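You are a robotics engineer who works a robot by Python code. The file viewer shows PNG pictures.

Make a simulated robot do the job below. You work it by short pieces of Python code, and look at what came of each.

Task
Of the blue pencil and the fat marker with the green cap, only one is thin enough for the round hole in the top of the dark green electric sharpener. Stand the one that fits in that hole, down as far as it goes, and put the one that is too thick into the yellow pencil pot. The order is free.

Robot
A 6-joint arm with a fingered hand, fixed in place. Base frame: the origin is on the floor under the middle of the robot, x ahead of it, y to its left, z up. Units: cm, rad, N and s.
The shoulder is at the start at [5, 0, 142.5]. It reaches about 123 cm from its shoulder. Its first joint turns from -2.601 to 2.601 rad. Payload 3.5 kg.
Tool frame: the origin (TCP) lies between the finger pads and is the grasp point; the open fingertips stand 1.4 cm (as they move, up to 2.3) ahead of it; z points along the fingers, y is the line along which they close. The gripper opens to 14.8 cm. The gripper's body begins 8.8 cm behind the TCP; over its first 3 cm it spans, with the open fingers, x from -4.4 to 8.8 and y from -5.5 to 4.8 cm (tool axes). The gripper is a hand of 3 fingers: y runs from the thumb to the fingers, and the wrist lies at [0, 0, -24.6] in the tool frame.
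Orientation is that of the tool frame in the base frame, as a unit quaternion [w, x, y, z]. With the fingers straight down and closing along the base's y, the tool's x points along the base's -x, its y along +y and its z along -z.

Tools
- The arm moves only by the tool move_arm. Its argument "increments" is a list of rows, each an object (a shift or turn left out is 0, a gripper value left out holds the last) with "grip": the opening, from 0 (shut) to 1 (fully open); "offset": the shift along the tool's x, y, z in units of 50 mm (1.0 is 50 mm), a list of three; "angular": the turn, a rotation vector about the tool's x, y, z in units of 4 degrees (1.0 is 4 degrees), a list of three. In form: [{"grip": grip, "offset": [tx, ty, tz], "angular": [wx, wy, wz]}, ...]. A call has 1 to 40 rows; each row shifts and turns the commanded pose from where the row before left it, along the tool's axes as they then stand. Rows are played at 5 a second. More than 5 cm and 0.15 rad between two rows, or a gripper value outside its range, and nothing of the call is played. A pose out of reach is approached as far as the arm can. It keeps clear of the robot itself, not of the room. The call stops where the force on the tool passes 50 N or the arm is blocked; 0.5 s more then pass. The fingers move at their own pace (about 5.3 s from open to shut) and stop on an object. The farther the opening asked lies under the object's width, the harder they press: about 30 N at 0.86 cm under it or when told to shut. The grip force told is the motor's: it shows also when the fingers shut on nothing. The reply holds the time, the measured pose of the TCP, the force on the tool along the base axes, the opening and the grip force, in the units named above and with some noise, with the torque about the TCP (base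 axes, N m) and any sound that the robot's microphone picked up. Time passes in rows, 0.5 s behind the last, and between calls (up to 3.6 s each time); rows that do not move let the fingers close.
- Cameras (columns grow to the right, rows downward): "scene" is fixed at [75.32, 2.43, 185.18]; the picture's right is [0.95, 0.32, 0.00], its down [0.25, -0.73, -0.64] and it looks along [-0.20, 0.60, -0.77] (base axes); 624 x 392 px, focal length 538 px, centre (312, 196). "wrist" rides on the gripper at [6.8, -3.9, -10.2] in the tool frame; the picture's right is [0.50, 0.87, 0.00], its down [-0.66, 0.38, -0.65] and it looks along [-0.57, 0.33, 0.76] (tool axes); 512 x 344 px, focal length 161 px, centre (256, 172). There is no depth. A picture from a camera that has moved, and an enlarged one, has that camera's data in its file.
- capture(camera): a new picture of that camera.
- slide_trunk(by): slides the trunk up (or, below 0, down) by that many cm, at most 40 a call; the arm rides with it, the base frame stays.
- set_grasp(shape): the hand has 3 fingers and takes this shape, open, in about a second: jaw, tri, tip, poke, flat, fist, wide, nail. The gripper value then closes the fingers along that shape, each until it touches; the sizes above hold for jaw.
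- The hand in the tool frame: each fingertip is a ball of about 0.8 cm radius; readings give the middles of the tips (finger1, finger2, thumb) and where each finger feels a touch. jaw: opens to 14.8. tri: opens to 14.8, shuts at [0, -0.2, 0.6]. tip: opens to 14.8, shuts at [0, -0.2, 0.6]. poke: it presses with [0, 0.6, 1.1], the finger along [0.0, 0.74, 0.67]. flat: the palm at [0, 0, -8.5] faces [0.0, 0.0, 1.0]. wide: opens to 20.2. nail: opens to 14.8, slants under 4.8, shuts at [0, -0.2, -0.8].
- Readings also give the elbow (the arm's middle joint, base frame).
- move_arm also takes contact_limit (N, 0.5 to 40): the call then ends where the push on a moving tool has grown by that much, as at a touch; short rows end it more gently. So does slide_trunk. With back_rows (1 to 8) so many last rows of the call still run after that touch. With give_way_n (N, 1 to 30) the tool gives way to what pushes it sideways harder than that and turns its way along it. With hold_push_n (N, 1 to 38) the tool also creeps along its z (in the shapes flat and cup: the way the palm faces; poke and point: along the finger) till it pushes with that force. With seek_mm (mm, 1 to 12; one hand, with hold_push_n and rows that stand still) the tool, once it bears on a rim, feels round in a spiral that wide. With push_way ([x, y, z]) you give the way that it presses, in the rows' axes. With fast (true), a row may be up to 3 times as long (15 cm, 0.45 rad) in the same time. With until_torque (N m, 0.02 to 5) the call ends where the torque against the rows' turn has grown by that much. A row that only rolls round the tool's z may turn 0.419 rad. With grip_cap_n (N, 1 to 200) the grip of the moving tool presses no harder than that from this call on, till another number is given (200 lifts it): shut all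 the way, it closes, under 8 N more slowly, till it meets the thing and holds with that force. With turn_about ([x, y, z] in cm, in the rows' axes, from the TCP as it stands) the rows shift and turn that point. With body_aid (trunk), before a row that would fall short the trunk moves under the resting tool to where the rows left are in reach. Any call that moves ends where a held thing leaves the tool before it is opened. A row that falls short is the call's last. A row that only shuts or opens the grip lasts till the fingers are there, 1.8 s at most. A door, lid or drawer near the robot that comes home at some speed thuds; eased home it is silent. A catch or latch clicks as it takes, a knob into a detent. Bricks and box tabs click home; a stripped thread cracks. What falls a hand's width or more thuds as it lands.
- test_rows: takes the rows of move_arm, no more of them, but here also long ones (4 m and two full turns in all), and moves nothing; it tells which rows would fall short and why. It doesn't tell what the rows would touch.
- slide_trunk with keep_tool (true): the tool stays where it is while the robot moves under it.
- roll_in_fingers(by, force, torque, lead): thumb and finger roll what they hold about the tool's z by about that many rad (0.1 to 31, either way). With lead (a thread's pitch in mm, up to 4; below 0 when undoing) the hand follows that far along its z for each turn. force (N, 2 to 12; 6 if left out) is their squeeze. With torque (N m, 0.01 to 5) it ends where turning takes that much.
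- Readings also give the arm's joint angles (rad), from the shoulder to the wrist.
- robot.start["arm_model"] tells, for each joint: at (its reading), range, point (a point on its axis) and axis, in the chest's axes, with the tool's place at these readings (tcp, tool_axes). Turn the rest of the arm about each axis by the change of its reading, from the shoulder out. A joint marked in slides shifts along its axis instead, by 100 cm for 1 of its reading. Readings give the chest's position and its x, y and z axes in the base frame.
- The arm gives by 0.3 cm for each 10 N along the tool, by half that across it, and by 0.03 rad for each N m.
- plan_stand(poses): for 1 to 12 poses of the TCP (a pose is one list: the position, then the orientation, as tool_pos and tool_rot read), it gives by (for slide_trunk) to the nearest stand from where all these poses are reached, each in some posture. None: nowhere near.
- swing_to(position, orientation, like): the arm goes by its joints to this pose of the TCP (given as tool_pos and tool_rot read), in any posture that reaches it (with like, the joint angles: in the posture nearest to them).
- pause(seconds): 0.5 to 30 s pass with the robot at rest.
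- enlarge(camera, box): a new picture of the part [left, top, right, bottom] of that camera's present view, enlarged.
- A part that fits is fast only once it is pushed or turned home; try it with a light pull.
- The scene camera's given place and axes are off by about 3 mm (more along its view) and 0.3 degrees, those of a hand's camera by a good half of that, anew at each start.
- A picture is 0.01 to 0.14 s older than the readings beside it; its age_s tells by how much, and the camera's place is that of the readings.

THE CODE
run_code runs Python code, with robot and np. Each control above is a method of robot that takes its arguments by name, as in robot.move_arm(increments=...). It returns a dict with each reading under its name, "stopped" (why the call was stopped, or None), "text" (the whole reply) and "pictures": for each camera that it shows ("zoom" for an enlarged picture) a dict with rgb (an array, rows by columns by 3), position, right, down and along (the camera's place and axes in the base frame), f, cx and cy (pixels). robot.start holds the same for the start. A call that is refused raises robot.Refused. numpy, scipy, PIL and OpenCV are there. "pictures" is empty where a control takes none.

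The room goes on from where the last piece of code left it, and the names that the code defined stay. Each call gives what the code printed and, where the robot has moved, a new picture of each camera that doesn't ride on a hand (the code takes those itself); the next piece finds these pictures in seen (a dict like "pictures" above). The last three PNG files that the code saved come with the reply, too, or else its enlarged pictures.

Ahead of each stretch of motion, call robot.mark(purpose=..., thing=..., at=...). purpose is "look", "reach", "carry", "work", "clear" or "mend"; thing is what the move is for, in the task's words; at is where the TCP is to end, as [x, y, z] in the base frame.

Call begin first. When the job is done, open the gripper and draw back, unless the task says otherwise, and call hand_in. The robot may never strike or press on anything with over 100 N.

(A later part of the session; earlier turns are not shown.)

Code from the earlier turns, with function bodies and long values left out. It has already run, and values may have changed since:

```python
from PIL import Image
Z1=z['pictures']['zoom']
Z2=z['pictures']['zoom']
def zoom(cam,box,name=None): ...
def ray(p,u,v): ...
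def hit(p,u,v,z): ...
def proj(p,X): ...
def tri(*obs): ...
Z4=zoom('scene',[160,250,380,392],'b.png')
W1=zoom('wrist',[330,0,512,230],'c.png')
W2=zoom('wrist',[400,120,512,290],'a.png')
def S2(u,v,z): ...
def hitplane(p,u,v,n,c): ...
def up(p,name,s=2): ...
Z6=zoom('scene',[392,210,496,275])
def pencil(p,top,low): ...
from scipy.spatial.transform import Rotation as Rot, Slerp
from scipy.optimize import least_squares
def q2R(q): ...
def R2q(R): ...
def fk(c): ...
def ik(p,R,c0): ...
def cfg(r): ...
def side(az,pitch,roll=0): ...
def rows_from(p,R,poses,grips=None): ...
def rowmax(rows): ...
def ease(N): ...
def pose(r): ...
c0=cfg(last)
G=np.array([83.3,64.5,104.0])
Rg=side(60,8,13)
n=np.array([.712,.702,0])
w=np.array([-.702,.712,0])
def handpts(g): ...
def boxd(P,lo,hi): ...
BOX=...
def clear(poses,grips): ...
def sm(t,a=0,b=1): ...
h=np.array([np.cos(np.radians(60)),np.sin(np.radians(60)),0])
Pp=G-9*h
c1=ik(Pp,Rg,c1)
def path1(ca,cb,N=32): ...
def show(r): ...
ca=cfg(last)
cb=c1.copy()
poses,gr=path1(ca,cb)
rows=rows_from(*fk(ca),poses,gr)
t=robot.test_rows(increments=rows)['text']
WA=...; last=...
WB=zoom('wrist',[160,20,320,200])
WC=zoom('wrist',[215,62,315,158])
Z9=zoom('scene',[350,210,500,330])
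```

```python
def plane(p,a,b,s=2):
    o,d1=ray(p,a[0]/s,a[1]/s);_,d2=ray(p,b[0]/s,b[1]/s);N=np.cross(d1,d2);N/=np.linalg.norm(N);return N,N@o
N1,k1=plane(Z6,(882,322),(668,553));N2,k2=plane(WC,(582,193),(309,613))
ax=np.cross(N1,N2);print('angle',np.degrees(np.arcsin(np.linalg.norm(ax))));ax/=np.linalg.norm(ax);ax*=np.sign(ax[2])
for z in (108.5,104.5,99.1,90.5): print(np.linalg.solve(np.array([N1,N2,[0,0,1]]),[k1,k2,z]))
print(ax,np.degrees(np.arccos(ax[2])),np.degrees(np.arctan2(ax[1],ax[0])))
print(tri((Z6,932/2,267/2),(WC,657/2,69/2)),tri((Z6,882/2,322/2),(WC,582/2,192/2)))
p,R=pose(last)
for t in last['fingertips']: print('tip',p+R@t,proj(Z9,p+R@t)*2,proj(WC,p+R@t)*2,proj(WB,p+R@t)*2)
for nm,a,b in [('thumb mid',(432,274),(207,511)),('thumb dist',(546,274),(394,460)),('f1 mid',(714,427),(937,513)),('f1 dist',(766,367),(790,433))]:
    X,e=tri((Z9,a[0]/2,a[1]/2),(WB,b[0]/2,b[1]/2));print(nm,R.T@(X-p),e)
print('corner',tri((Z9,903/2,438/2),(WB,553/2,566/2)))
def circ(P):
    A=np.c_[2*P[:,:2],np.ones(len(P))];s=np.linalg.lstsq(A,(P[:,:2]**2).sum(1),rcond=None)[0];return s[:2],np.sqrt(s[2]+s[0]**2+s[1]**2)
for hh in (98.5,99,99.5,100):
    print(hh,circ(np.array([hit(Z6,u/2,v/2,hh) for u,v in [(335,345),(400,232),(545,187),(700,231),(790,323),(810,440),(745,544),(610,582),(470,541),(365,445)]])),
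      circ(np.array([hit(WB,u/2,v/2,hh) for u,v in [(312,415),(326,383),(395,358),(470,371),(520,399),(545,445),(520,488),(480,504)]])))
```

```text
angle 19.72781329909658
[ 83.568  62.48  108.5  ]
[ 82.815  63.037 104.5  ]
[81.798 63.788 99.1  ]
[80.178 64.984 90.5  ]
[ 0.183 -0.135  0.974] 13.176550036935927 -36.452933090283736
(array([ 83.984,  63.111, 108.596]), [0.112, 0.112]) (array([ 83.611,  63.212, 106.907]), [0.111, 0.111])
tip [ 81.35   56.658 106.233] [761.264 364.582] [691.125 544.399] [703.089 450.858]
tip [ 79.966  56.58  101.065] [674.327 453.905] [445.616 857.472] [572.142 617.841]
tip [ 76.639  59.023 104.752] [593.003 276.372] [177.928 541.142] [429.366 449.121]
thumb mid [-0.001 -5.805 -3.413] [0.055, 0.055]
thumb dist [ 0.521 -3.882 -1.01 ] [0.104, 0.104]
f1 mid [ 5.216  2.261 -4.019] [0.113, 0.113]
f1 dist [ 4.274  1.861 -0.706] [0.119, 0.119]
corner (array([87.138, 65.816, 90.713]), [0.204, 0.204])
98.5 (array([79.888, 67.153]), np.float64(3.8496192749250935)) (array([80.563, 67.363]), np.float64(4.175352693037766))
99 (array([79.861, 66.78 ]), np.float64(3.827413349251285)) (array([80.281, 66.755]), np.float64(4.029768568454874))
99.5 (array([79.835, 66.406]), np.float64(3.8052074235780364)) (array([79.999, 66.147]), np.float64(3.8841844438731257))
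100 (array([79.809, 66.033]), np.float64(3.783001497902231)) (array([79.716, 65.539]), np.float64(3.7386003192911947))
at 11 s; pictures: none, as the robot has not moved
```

```python
from PIL import ImageDraw
def sphere_outline(pic,X,r):
    o=np.array(pic['position']);d=X-o;D=np.linalg.norm(d);d/=D
    a=np.cross(d,[0.1,0.2,1]);a/=np.linalg.norm(a);b=np.cross(d,a);s=r/D
    return np.array([proj(pic,o+d*np.sqrt(1-s*s)+s*(a*np.cos(t)+b*np.sin(t))) for t in np.linspace(0,2*np.pi,60)])
def overlay(pic,name,spheres=(),pts=(),lines=(),s=2):
    im=Image.fromarray(pic['rgb']).resize((pic['rgb'].shape[1]*s,pic['rgb'].shape[0]*s),Image.LANCZOS);d=ImageDraw.Draw(im)
    for X,r in spheres: d.line([tuple(q*s) for q in sphere_outline(pic,np.array(X,float),r)],fill=(255,0,0))
    for X in pts:
        u,v=proj(pic,X)*s;d.line([u-6,v,u+6,v],fill=(0,255,0));d.line([u,v-6,u,v+6],fill=(0,255,0))
    for L in lines: d.line([tuple(proj(pic,X)*s) for X in L],fill=(0,255,255))
    im.save(name)
tipsT=np.array([[2.72,1.57,.6],[-2.72,1.57,.6],[0,-3.16,.6]])
tipsT=(tipsT+np.array(last['fingertips']))/2
tips=[p+R@t for t in tipsT]
Z10=zoom('scene',[385,228,489,293]);overlay(Z10,'a.png',[(t,.8) for t in tips])
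WD=zoom('wrist',[195,120,320,204]);overlay(WD,'b.png',[(t,.8) for t in tips])
for X in (WA,WB,WC,WD): print(R.T@(X['position']-p),R.T@X['along'],X['f'],X['cx'],X['cy'])
print(Z10['f'],Z10['cx'],Z10['cy'])
stateA=(p.copy(),R.copy(),tipsT.copy())
```

```text
[  6.678  -3.826 -10.454] [-0.565  0.329  0.757] 161.4 256.0 172.0
[  6.678  -3.826 -10.454] [-0.565  0.329  0.757] 308.5 286.6 290.5
[  6.678  -3.826 -10.454] [-0.565  0.329  0.757] 578.4 223.8 394.2
[  6.678  -3.826 -10.454] [-0.565  0.329  0.757] 661.0 249.9 213.0
3231.0 -438.0 -191.0
at 11 s; pictures: a.png, b.png
```

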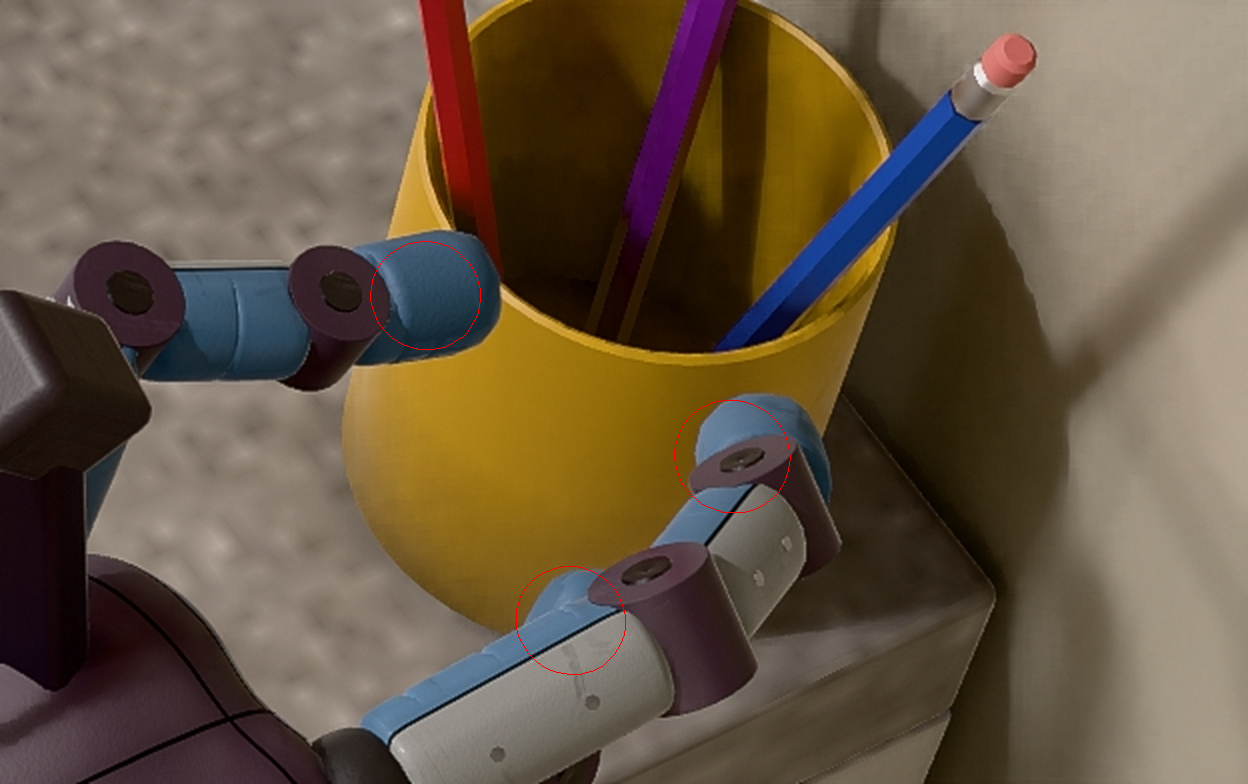

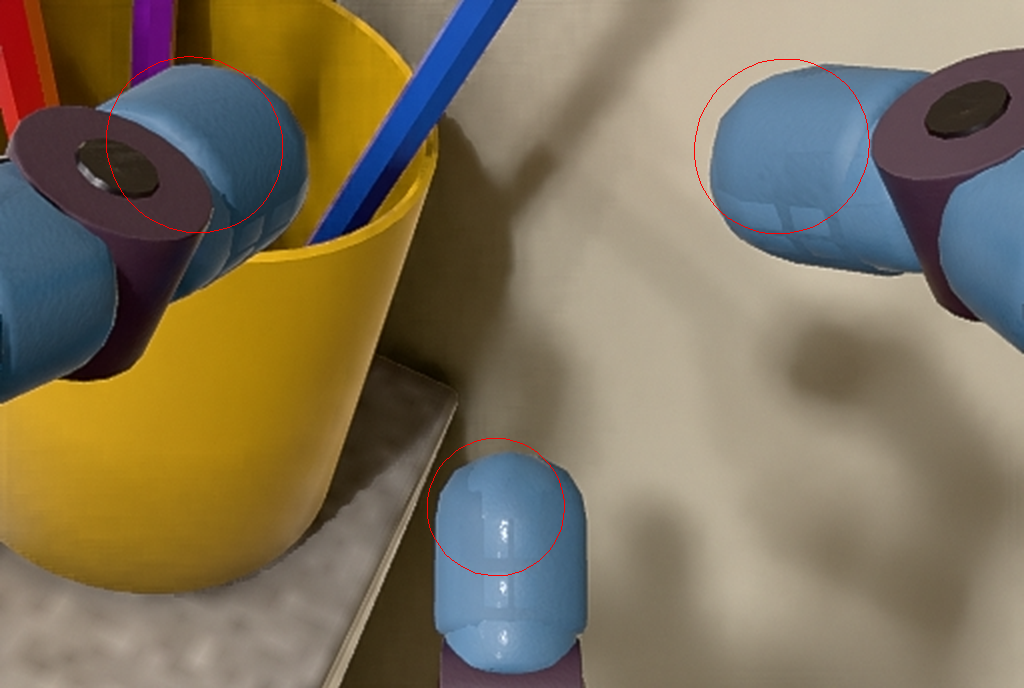

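```python
def corr(pic,x):
    M=np.array([pic['right'],pic['down'],pic['along']]).T
    q=dict(pic);q['position']=np.array(pic['position'])+M@x[:3]
    M2=M@Rot.from_rotvec(x[3:6]).as_matrix();q['right'],q['down'],q['along']=M2.T
    return q
def isscene(pic): return abs(pic['position'][2]-185.18)<.01
known=[(tips[2],WD,217,157,.05),(tips[0],WD,799,158,.05),(tips[1],WD,511,521,.05),(tips[2],Z10,445,293,.12),(tips[0],Z10,762,455,.12)]
known=[(X,pic,u/2,v/2,s) for X,pic,u,v,s in known]
common={'bluetop':[(Z6,466,133.5,.04),(WC,328.5,34.5,.04)],'bluefer':[(Z6,441,161,.04),(WC,291,96,.04)],
'redtop':[(Z6,167.5,36.5,.05),(WB,141.5,58.5,.05)],'purtop':[(Z1,348.5,48,.05),(WB,214,23.5,.05)],
'corner':[(Z10,995/2,590/2,.12),(WD,457/2,397/2,.12)],
'pad':[(Z4,296,106,.2),(W1,390,178,.25)],'st1':[(Z4,161,309,.2),(W1,344,97,.25)],'st2':[(Z4,210,289,.2),(W1,337,125,.25)],
'sh1':[(Z2,252,349,.15),(W2,432,56,.25)],'sh2':[(Z2,424,284,.15),(W2,391,114,.25)],'sh3':[(Z2,430,140,.1),(W2,477,178,.25)]}
def BA():
    keys=list(common);X0=np.concatenate([tri(*[o[:3] for o in common[k]])[0] for k in keys])
    def res(x):
        r=list(x[:6]/[.3,.3,.5,.005,.005,.005])+list(x[6:12]/[.17,.17,.25,.003,.003,.003])
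        def e(X,pic,u,v,s):
            q=corr(pic,x[:6] if isscene(pic) else x[6:12]);o,d=ray(q,u,v);return list(np.cross(X-o,d)/s)
        for k in known: r+=e(*k)
        for i,k in enumerate(keys):
            for o in common[k]: r+=e(x[12+3*i:15+3*i],*o)
        return np.array(r)
    s=least_squares(res,np.r_[np.zeros(12),X0],x_scale='jac')
    print('cost',s.cost,'scene',s.x[:3],np.degrees(s.x[3:6]),'wrist',s.x[6:9],np.degrees(s.x[9:12]))
    return s.x[:6],s.x[6:12],{k:s.x[12+3*i:15+3*i] for i,k in enumerate(keys)}
xs,xw,PT=BA()
for k,v in PT.items():print(k,v)
def C(pic): return corr(pic,xs if isscene(pic) else xw)
N1,k1=plane(C(Z6),(882,322),(668,553));N2,k2=plane(C(WC),(582,193),(309,613))
ax=np.cross(N1,N2);ax/=np.linalg.norm(ax);ax*=np.sign(ax[2]);print(ax)
for z in (108.5,104.5,99.5,90.5): print(np.linalg.solve(np.array([N1,N2,[0,0,1]]),[k1,k2,z]))
for hh in (99,99.5,100):
    print(hh,circ(np.array([hit(C(Z6),u/2,v/2,hh) for u,v in [(335,345),(400,232),(545,187),(700,231),(790,323),(810,440),(745,544),(610,582),(470,541),(365,445)]])),
      circ(np.array([hit(C(WB),u/2,v/2,hh) for u,v in [(312,415),(326,383),(395,358),(470,371),(520,399),(545,445),(520,488),(480,504)]])))
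```

```text
cost 4.749417425019045 scene [-0.026 -0.007  0.291] [-0.039 -0.08   0.146] wrist [-0.161 -0.081 -0.076] [ 0.122 -0.113 -0.02 ]
bluetop [ 83.674  62.944 108.692]
bluefer [ 83.299  63.033 107.032]
redtop [ 74.831  63.699 108.669]
purtop [ 79.951  70.863 108.687]
corner [86.899 65.769 90.741]
pad [48.838 50.576 90.507]
st1 [45.881 33.942 89.718]
st2 [48.462 36.11  90.104]
sh1 [47.159 70.009 90.073]
sh2 [54.997 77.589 90.14 ]
sh3 [ 55.003  77.586 102.306]
[ 0.184 -0.137  0.973]
[ 83.607  62.865 108.5  ]
[ 82.85   63.427 104.5  ]
[81.904 64.129 99.5  ]
[80.2   65.393 90.5  ]
99 (array([79.627, 66.572]), np.float64(3.8103684908664537)) (array([80.131, 67.007]), np.float64(4.060192174924177))
99.5 (array([79.602, 66.2  ]), np.float64(3.78820480780887)) (array([79.85 , 66.396]), np.float64(3.9141319646884476))
100 (array([79.576, 65.828]), np.float64(3.7660411247515713)) (array([79.568, 65.785]), np.float64(3.768071754452801))
at 11 s; pictures: none, as the robot has not moved
```

```python
def wz(p,R): return (p-24.6*R[:,2])[2]
def frame_for(az,pitch,axis):
    z=side(az,pitch)[:,2];y=np.cross(z,axis);y/=np.linalg.norm(y);return np.c_[np.cross(y,z),y,z]
p,R=pose(last);W=wz(p,R);print(W)
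Pb=np.array([82.87,63.41,104.5]);Pb=Pb+ax*(105.1-104.5)/ax[2]
from scipy.optimize import brentq
def gp(pit):
    B=frame_for(68,pit,ax);return Pb-B@np.array([0,-.42,.55]),B
pit=brentq(lambda x:wz(*gp(x))-W,-10,30);Gp,GR=gp(pit);print(pit,Gp,GR.T@ax)
def level(a,B,W):
    a=a.copy();a[2]+=W-wz(a,B);return a,B
sl=Slerp([0,1],Rot.from_matrix([R,GR]));hd=side(68,0)[:,2]
d=Gp-p;dl=hd*(d@hd);N=14
poses=[level(p+dl*sm(t)+(d-dl)*sm(t,0,.65),sl(sm(t,0,.75)).as_matrix(),W) for t in np.arange(1,N+1)/N]
redtop=PT['redtop'];redax=np.array([-.21,-.093,.973]);red=np.array([redtop-redax*s for s in np.linspace(0,9,30)])
for a,B in poses[::2]+poses[-1:]:
    th=np.array([a+B@np.array(q) for q in [(0,-3.2,.6),(0,-4.3,-.85),(0,-5.8,-3.6),(0,-5,-6),(0,-4.3,-8.5),(6.8,-3.9,-10.2)]])
    print(a,B.T@(Pb-a),round(np.linalg.norm(th[:,None]-red[None],axis=2).min()-1.3,2))
rows=rows_from(p,R,poses);t=robot.test_rows(increments=rows)['text'];print(t,clear(poses,[.32]*N))
if t.startswith('every'):
    robot.mark(purpose='reach',thing='blue pencil',at=Gp.round(1).tolist())
    last=robot.move_arm(increments=rows);show(last)
    p,R=pose(last)
    WE=zoom('wrist',[150,40,380,220]);overlay(C(WE),'a.png',pts=[p+R@[0,-.4,.6],PT['bluetop'],PT['bluefer']])
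    Z11=zoom('scene',[400,210,504,275]);overlay(C(Z11),'b.png',pts=[p+R@[0,-.4,.6],PT['bluetop']],spheres=[(p+R@t,.8) for t in last['fingertips']])
```

```text
107.54948969421201
5.804265906409939 [ 83.154  62.656 105.062] [ 0.988  0.    -0.156]
[ 79.139  56.953 104.095] [ 2.027 -0.286  7.226] 3.79
[ 79.742  57.478 104.266] [ 1.692 -0.315  6.514] 3.5
[ 80.677  58.39  104.53 ] [ 1.177 -0.389  5.336] 3.18
[ 81.658  59.544 104.804] [ 0.646 -0.489  3.936] 2.68
[ 82.401  60.793 105.007] [ 0.252 -0.498  2.54 ] 2.31
[ 82.85   61.902 105.062] [ 0.08  -0.439  1.36 ] 1.95
[ 83.117  62.563 105.062] [ 0.01  -0.422  0.65 ] 1.45
[ 83.154  62.656 105.062] [ 0.   -0.42  0.55] 1.39
every row is in reach
fingertips at the last pose, as now bent (base frame): [[85.4, 62.5, 107.2], [84.0, 62.5, 101.9], [80.4, 64.4, 105.6]] {'counter': np.float64(10.0), 'wall': np.float64(2.6), 'shelf': np.float64(22.9), 'stamps': np.float64(12.2), 'sharp': np.float64(27.6), 'binder': np.float64(43.5)}
stopped None pos [83.03, 62.62, 104.94] rot [-0.435, 0.657, 0.342, 0.512] F [-0.1, 0.1, 0.2] T [-0.02, -0.01, 0.03] w 4.62 ff 0.0 q [-0.525, 0.0, 0.178, 0.178, 1.415, -0.667, 0.347] chest [-0.03, -0.02, 107.25]
at 14 s; pictures: scene, a.png, b.png
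```

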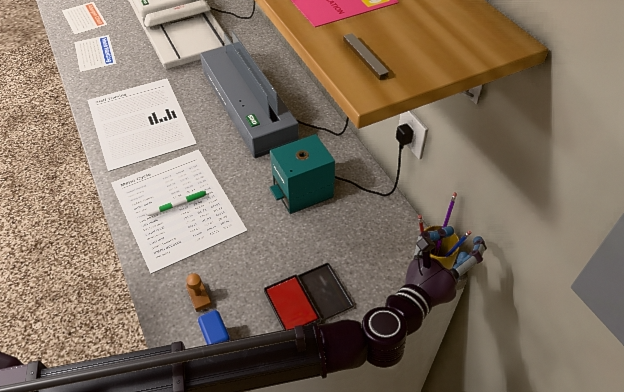

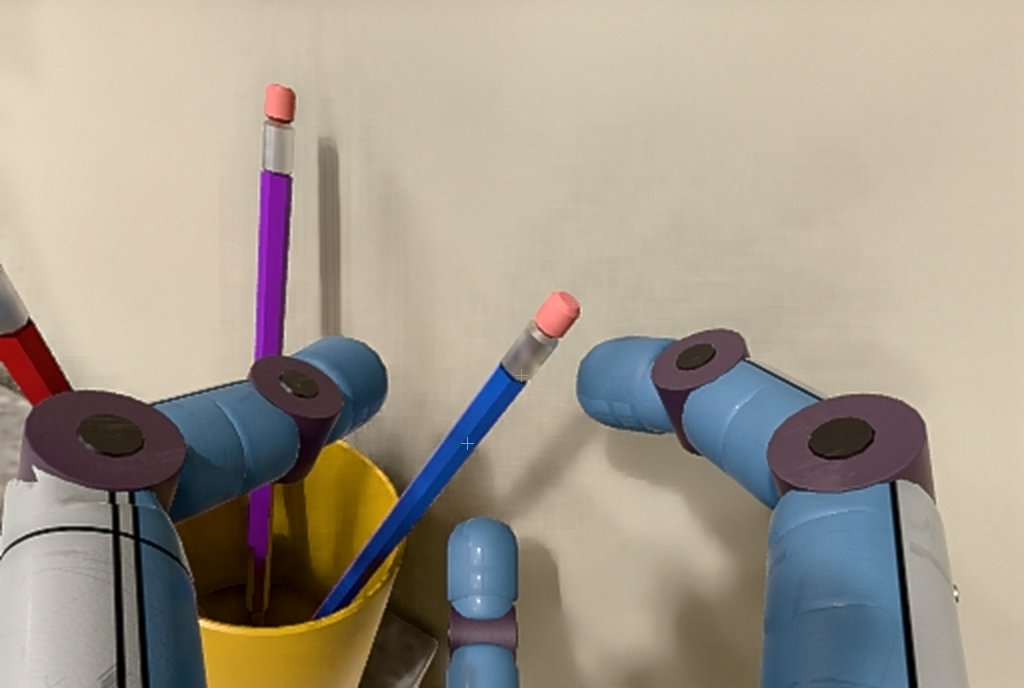

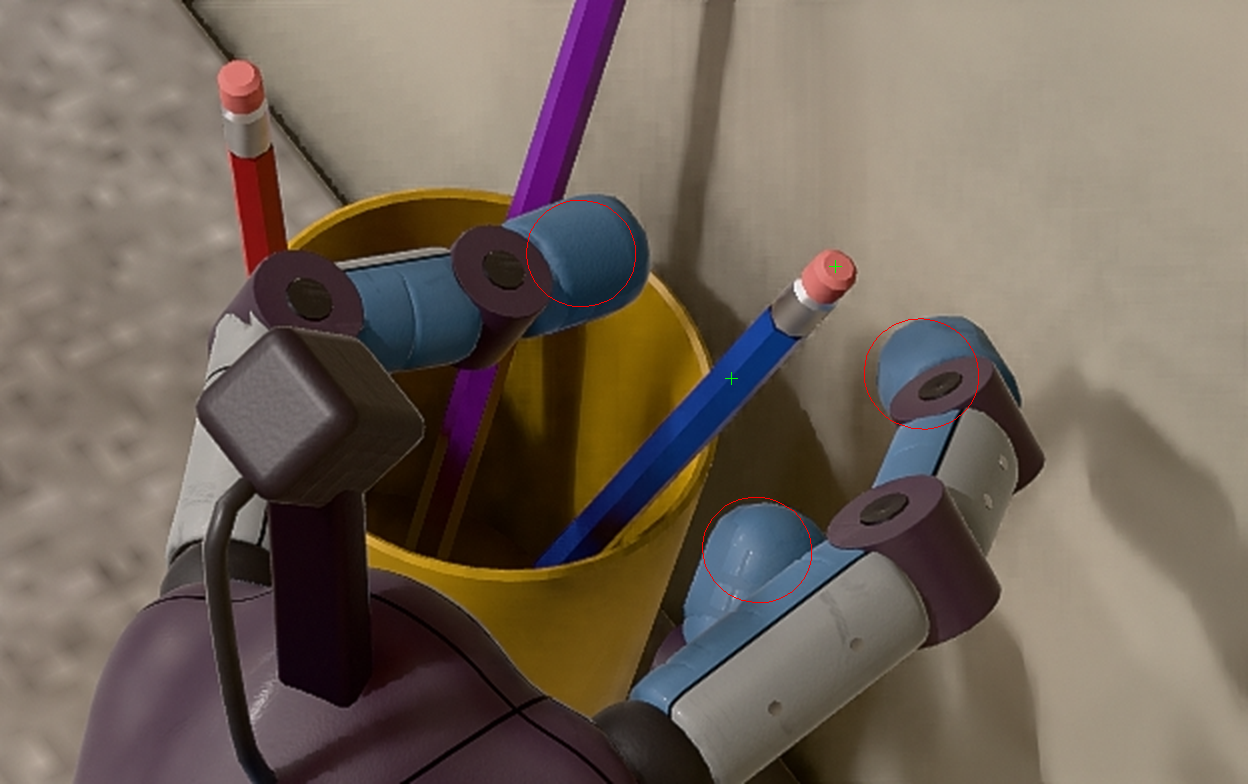

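```python
for nm,a,b,c in [('top',(466,133.5),(328.5,34.5),(566/2,300/2)),('fer',(441,161),(291,96),(512/2,370/2))]:
    for obs in ([(C(Z6),*a),(C(WE),*c)],[(C(WC),*b),(C(WE),*c)],[(C(Z6),*a),(C(WC),*b),(C(WE),*c)]):
        X,e=tri(*obs);print(nm,R.T@(X-p),e)
print(R.T@(WE['position']-p),R.T@WE['along'],R.T@WE['right'])
for i in range(4):
    r=robot.capture(camera='wrist');print(r['pictures']['wrist']['position'],r['pictures']['wrist']['along'],r.get('tool_pos'))
print(r['text'])
```

```text
top [ 3.718 -0.432  0.292] [0.07, 0.07]
top [ 3.832 -0.548 -0.065] [0.068, 0.068]
top [ 3.775 -0.423  0.215] [0.053, 0.052, 0.099]
fer [ 1.986 -0.452  0.447] [0.101, 0.101]
fer [ 2.149 -0.549  0.135] [0.097, 0.097]
fer [ 2.074 -0.442  0.332] [0.078, 0.066, 0.137]
[  6.734  -3.806 -10.319] [-0.565  0.326  0.758] [0.5   0.866 0.   ]
[ 77.38  54.61 113.32] [ 0.439  0.57  -0.695] None
[ 77.38  54.61 113.32] [ 0.439  0.57  -0.695] None
[ 77.38  54.61 113.32] [ 0.439  0.57  -0.695] None
[ 77.38  54.61 113.32] [ 0.439  0.57  -0.695] None
taken
at 14 s; pictures: none, as the robot has not moved
```

```python
robot.mark(purpose='reach',thing='blue pencil',at=(p+hd*.15).round(1).tolist())
rows=[{'offset':(R.T@hd*.15/5).tolist(),'grip':.25},{'grip':0.0},{},{},{}]
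last=robot.move_arm(increments=rows,grip_cap_n=12);print(last['text'])
p,R=pose(last)
WF=zoom('wrist',[190,90,330,220]);up(WF,'a.png')
Z12=zoom('scene',[400,210,504,275]);up(Z12,'b.png')
```

```text
clock: 16.8
tool_pos: [83.05, 62.66, 104.79]
tool_rot: [-0.436, 0.657, 0.343, 0.511]
wrist_force: [0.7, -0.2, 0.3]
mean force: [0.0, -0.19, -0.22]
wrist_torque: [-0.01, 0.0, -0.02]
width: 1.07
finger_force: 11.9
shape: jaw
fingertips: [[0.56, 0.42, 0.45], [-0.61, 0.49, 0.38], [-0.06, -1.23, 0.48]]
touch: [[0.21, 0.19, 0.16], [-0.44, 0.06, 0.5], [-0.06, -0.77, 0.45]]
joint angles: [-0.525, 0.0, 0.178, 0.178, 1.412, -0.667, 0.351]
elbow: [65.2, 34.92, 107.33]
joints allow a turn about the tool's z of: [2.618, -3.316]
trunk travel left (down, up): [-58.9, 38.1]
chest position: [-0.03, -0.02, 107.25]
chest axes: [[1.0, 0.0, 0.0], [0.0, 1.0, -0.0001], [0.0, 0.0001, 1.0]]
at 17 s; pictures: scene, a.png, b.png
```

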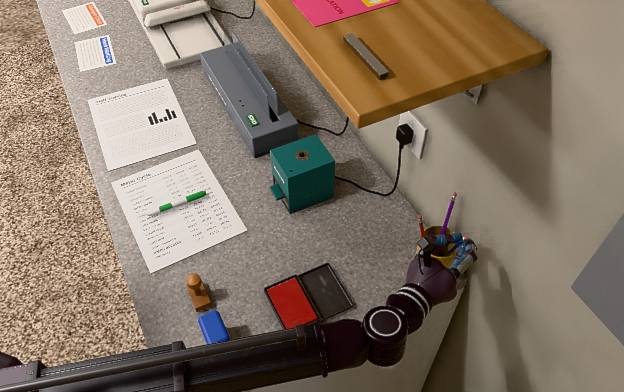

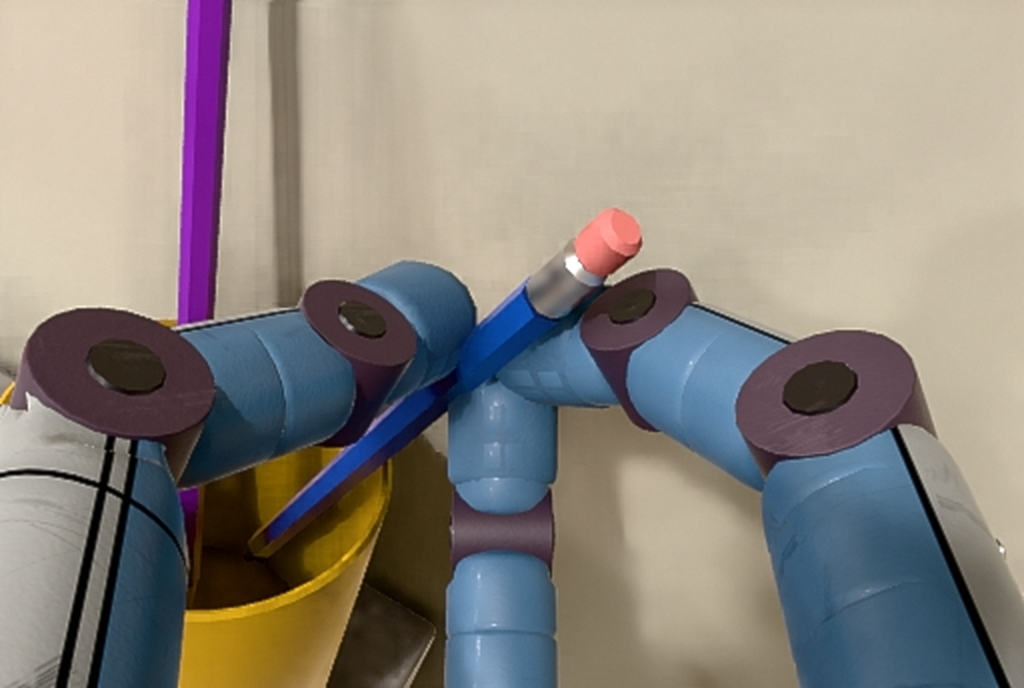

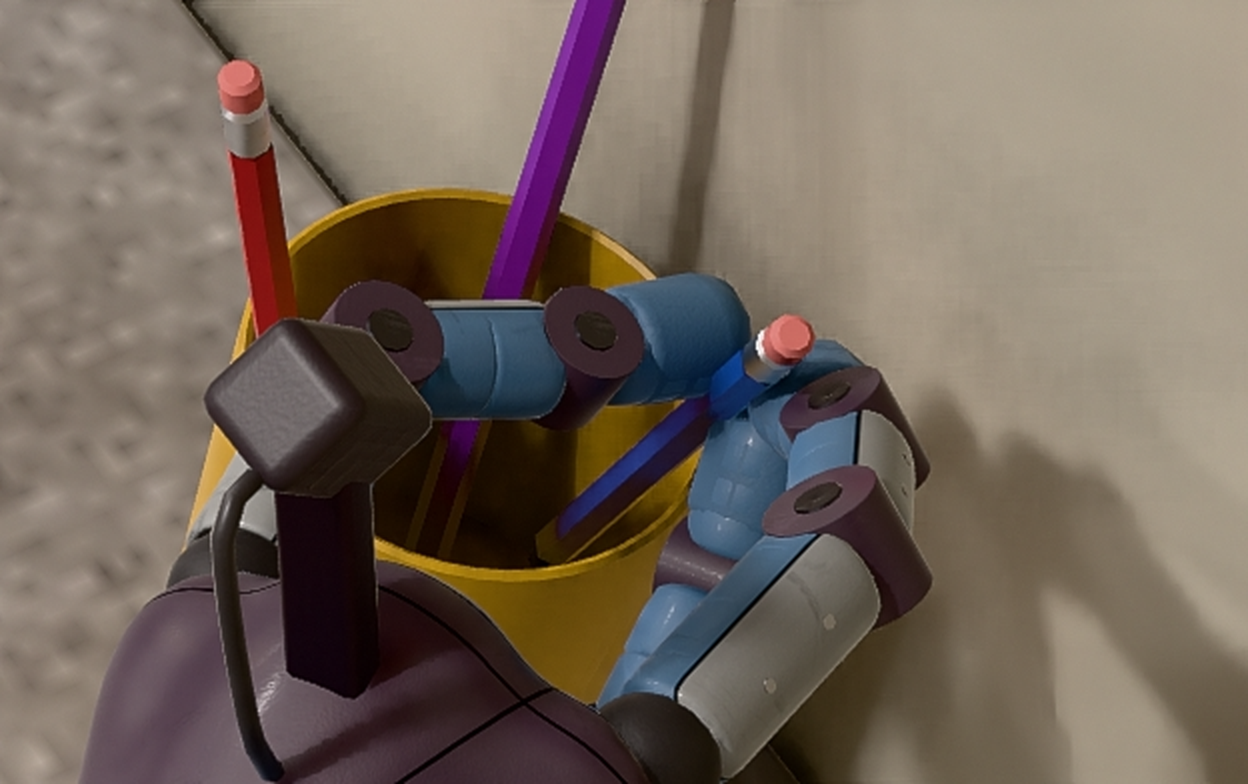

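```python
def t2(*obs): return tri(*[(C(pic),u/2,v/2) for pic,u,v in obs])
top,e1=t2((WF,620,232),(Z12,793,334));tip,e2=t2((WF,247,557),(Z12,530,560));fer,e3=t2((WF,548,297),(Z12,762,366))
print(top,e1,tip,e2,np.linalg.norm(top-tip),np.linalg.norm(tip[:2]-[79.57,65.8]))
print(R.T@(top-p),R.T@(fer-p),R.T@(tip-p));a=R.T@(top-tip);print(a/np.linalg.norm(a))
WG=zoom('wrist',[190,160,276,217]);im=(255*(WG['rgb']/255.)**.5).astype('uint8');Image.fromarray(im).resize((1024,688),Image.LANCZOS).save('a.png')
Z13=zoom('scene',[400,210,504,275]);im=(255*(Z13['rgb']/255.)**.5).astype('uint8');Image.fromarray(im).resize((1248,784),Image.LANCZOS).save('b.png')
WH=zoom('wrist',[190,90,330,220]);up(WH,'c.png')
```

```text
[ 83.313  61.812 108.307] [0.034, 0.034] [81.415 67.907 92.621] [0.015, 0.015] 16.935208930164073 2.800433715120749
[ 3.471 -0.219 -1.03 ] [ 2.022 -0.261 -0.552] [-12.175  -0.78    5.427]
[ 0.924  0.033 -0.381]
at 17 s; pictures: a.png, b.png, c.png
```

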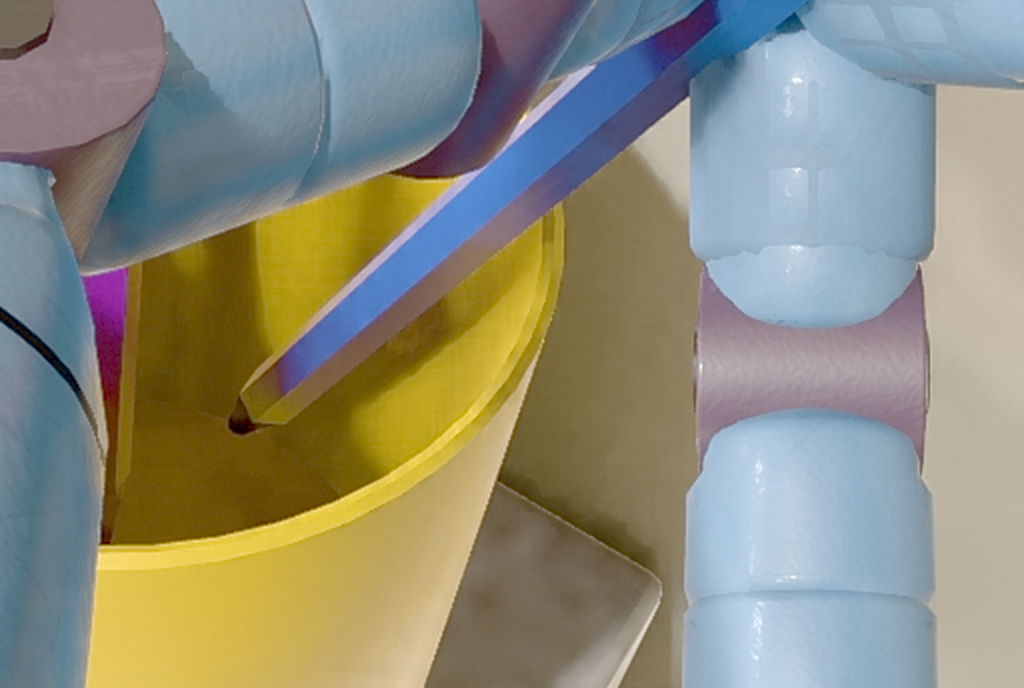

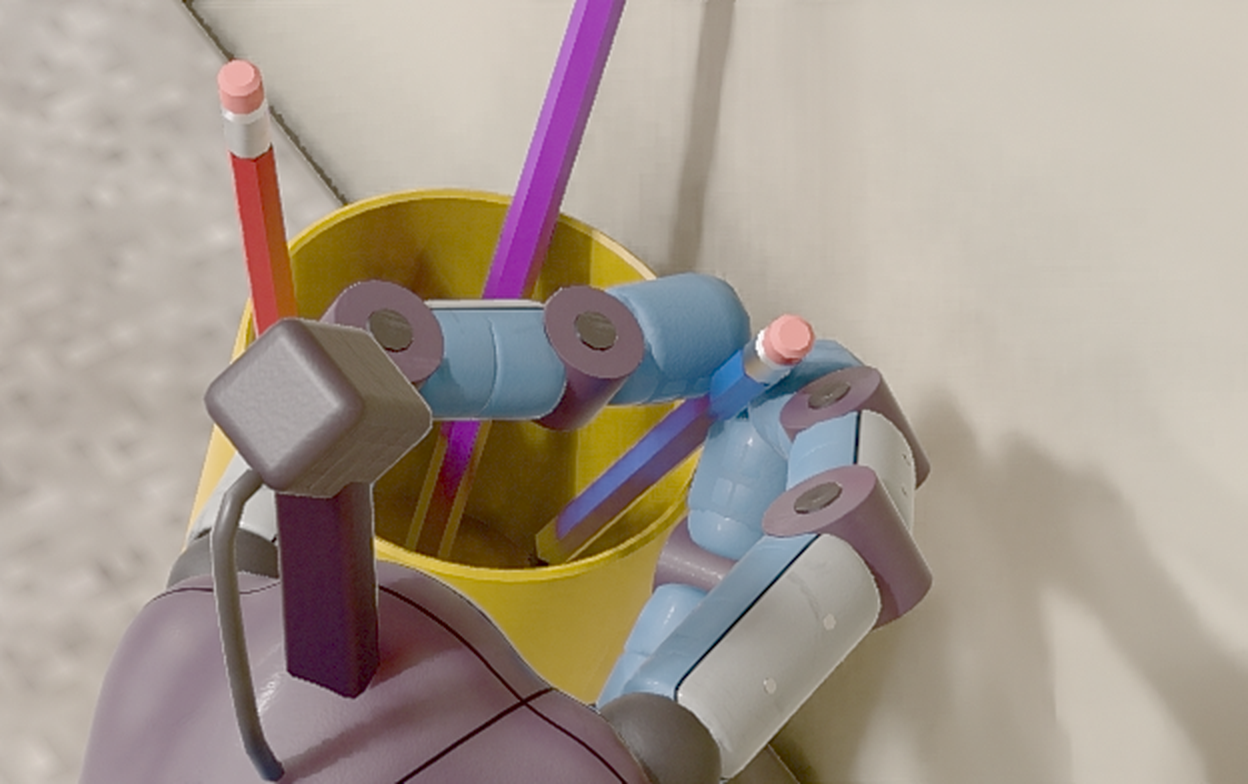

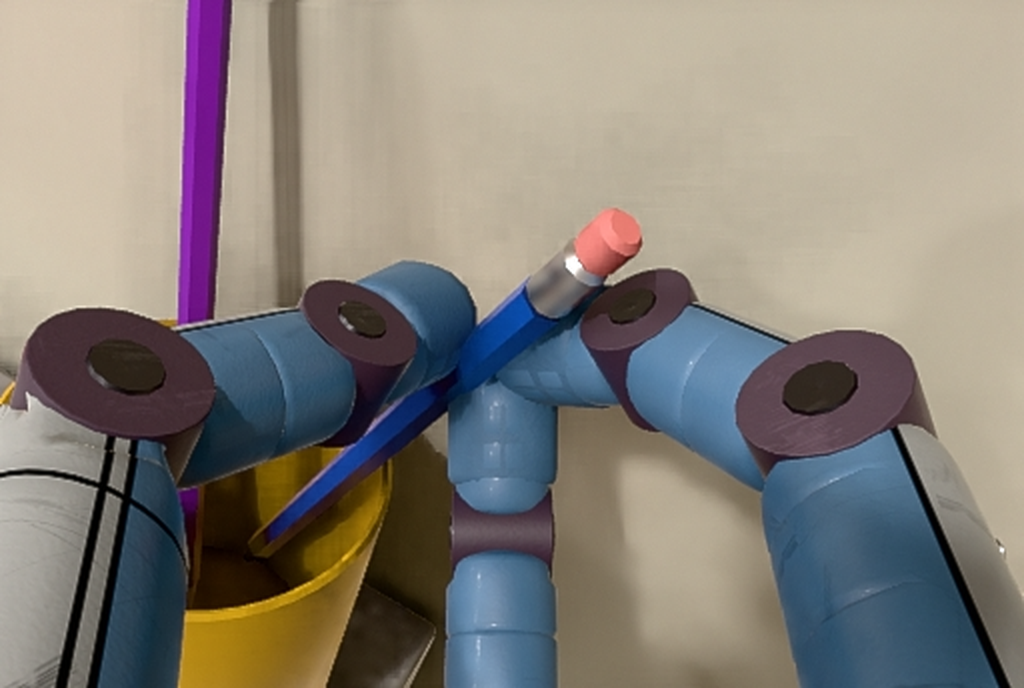

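```python
d=np.array([-.7,-1.1,0])
robot.mark(purpose='carry',thing='blue pencil',at=(p+d+[0,0,14]).round(1).tolist())
rows=rows_from(p,R,[(p+d*s,R) for s in ease(4)])
last=robot.move_arm(increments=rows);print(last['text'])
p,R=pose(last)
WI=zoom('wrist',[190,90,330,220]);up(WI,'a.png')
Z14=zoom('scene',[400,210,504,275]);up(Z14,'b.png')
```

```text
clock: 18.2
tool_pos: [82.36, 61.64, 104.95]
tool_rot: [-0.436, 0.657, 0.343, 0.511]
wrist_force: [-0.9, -0.6, -0.9]
wrist_torque: [-0.02, -0.02, -0.01]
width: 1.02
finger_force: 8.2
shape: jaw
fingertips: [[0.51, 0.35, 0.37], [-0.67, 0.39, 0.36], [-0.06, -1.23, 0.48]]
touch: [[0.23, 0.13, 0.19], [-0.39, 0.01, 0.5], [-0.04, -0.84, 0.45]]
joint angles: [-0.518, 0.0, 0.173, 0.173, 1.414, -0.674, 0.349]
elbow: [64.37, 33.98, 107.17]
joints allow a turn about the tool's z of: [2.618, -3.316]
trunk travel left (down, up): [-58.9, 38.1]
chest position: [-0.03, -0.02, 107.25]
chest axes: [[1.0, 0.0, 0.0], [0.0, 1.0, -0.0001], [0.0, 0.0001, 1.0]]
at 18 s; pictures: scene, a.png, b.png
```

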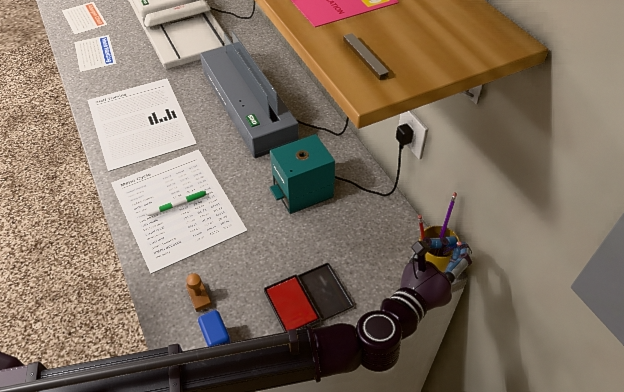

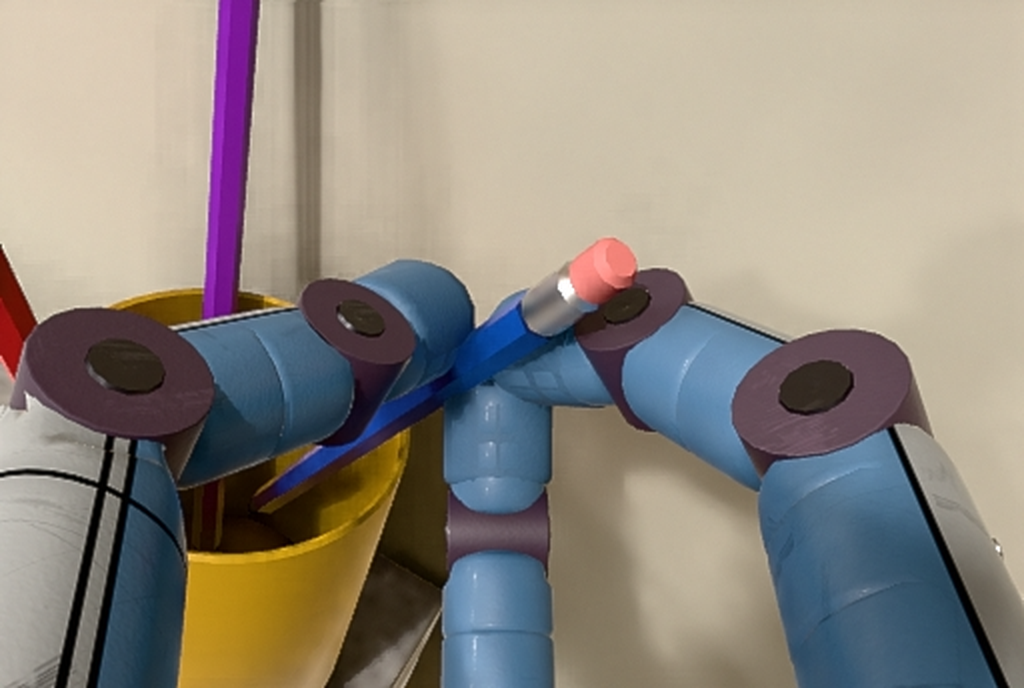

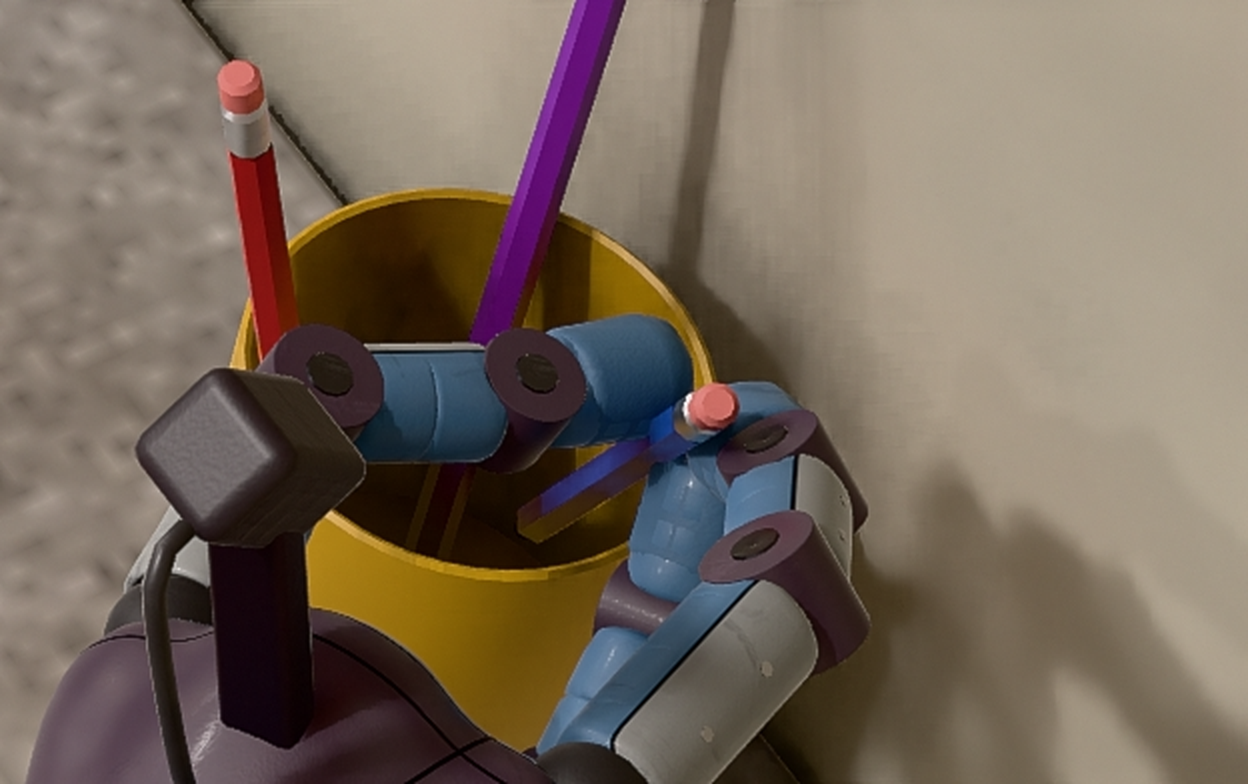

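```python
pc=np.array([79.57,65.8])
print('purple tip',hit(C(WE),258/2,622/2,90.5),np.linalg.norm(hit(C(WE),258/2,622/2,90.5)-PT['purtop']))
def line2(picA,a1,a2,picB,b1,b2):
    N1,k1=plane(C(picA),a1,a2);N2,k2=plane(C(picB),b1,b2);a=np.cross(N1,N2);s=np.linalg.norm(a);a/=s;return a*np.sign(a[2]),np.degrees(np.arcsin(s))
def onray(pic,u,v,X,L):
    o,d=ray(C(pic),u/2,v/2);b=d@(X-o);return o+d*(b+np.sqrt(b*b-(X-o)@(X-o)+L*L))
for nm,Wp,Zp,tw,tz,sw,sz in [('before',WF,Z12,(620,232),(793,334),(260,545),(546,548)),('now',WI,Z14,(612,265),(715,405),(260,502),(528,526))]:
    top,e=t2((Wp,*tw),(Zp,*tz));sh,e2=t2((Wp,*sw),(Zp,*sz));print(nm,top,e,sh,e2,np.linalg.norm(top-sh))
    for L in (16,16.5,17):
        s=onray(Wp,*sw,top,L);a=(top-s)/L;tipp=s-a*1.8;rim=top+a*(100-top[2])/a[2]
        print(L,'shoulder',s,'tip',tipp,'r tip',np.linalg.norm(tipp[:2]-pc).round(2),'rim',rim,np.linalg.norm(rim[:2]-pc).round(2),R.T@a)
    print('in tool',R.T@(top-p),R.T@(top-p)-(R.T@a)*(R.T@(top-p))[0]/(R.T@a)[0])
WG=zoom('wrist',[190,150,276,207]);im=(255*(WG['rgb']/255.)**.5).astype('uint8');Image.fromarray(im).resize((1024,688),Image.LANCZOS).save('a.png')
WG2=zoom('wrist',[215,122,301,179]);up(WG2,'b.png')
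```

```text
purple tip [79.843 68.259 90.5  ] 18.37248252298343
before [ 83.313  61.812 108.307] [0.034, 0.034] [81.558 67.424 93.818] [0.05, 0.05] 15.636294283234582
16 shoulder [81.644 67.679 93.515] tip [81.456 68.339 91.851] r tip 3.16 rim [ 82.376  65.107 100.   ] 2.89 [ 0.92   0.029 -0.39 ]
16.5 shoulder [81.739 67.966 93.079] tip [81.567 68.637 91.417] r tip 3.47 rim [ 82.454  65.169 100.   ] 2.95 [ 0.917  0.024 -0.399]
17 shoulder [81.833 68.251 92.643] tip [81.677 68.933 90.985] r tip 3.78 rim [ 82.528  65.227 100.   ] 3.01 [ 0.913  0.019 -0.408]
in tool [3.489 0.042 0.184] [ 0.    -0.031  1.741]
now [ 82.449  60.595 107.903] [0.031, 0.031] [81.261 68.7   92.571] [0.083, 0.083] 17.3838021277678
16 shoulder [80.996 67.936 93.762] tip [80.833 68.762 92.171] r tip 3.22 rim [ 81.637  64.698 100.   ] 2.34 [ 0.877  0.062 -0.476]
16.5 shoulder [81.091 68.24  93.345] tip [80.943 69.074 91.756] r tip 3.55 rim [ 81.712  64.745 100.   ] 2.39 [ 0.874  0.056 -0.484]
17 shoulder [81.185 68.542 92.929] tip [81.052 69.384 91.343] r tip 3.88 rim [ 81.782  64.789 100.   ] 2.43 [ 0.87   0.051 -0.49 ]
in tool [ 2.881 -0.174 -1.221] [ 0.    -0.342  0.402]
at 18 s; pictures: a.png, b.png
```

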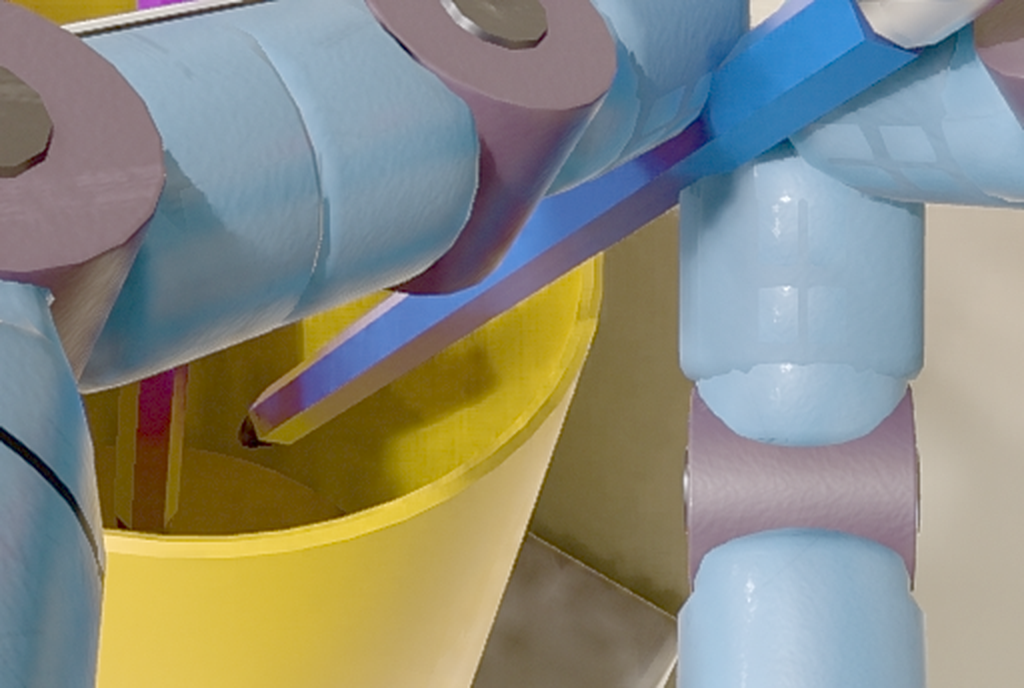

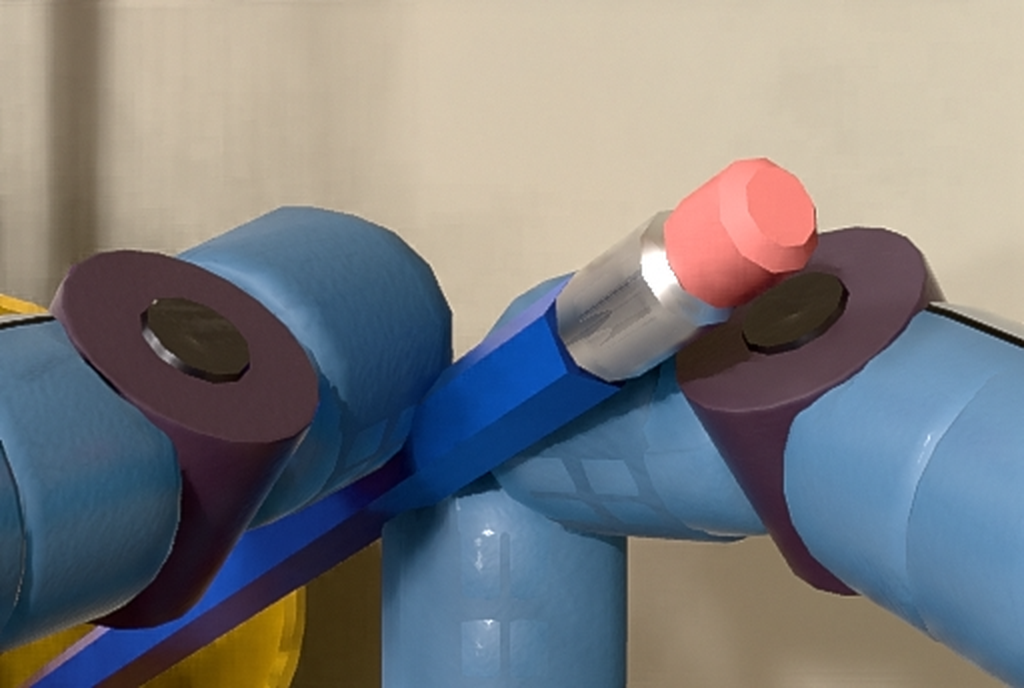

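```python
def toolcam(pic):
    q=dict(pic);q['position']=np.array([6.72,-3.82,-10.38]);q['right']=np.array([.5,.866,0]);q['along']=np.array([-.5665,.327,.7565]);q['down']=np.cross(q['along'],q['right'])
    return corr(q,xw)
overlay(toolcam(WG2),'a.png',spheres=[(t,.8) for t in last['fingertips']],pts=last['touch']+last['fingertips'])
overlay(toolcam(WD),'b.png',spheres=[(t,.8) for t in stateA[2]])
Z15=zoom('scene',[435,228,475,256]);overlay(C(Z15),'c.png',spheres=[(p+R@t,.8) for t in last['fingertips']])
```

```text
at 18 s; pictures: a.png, b.png, c.png
```

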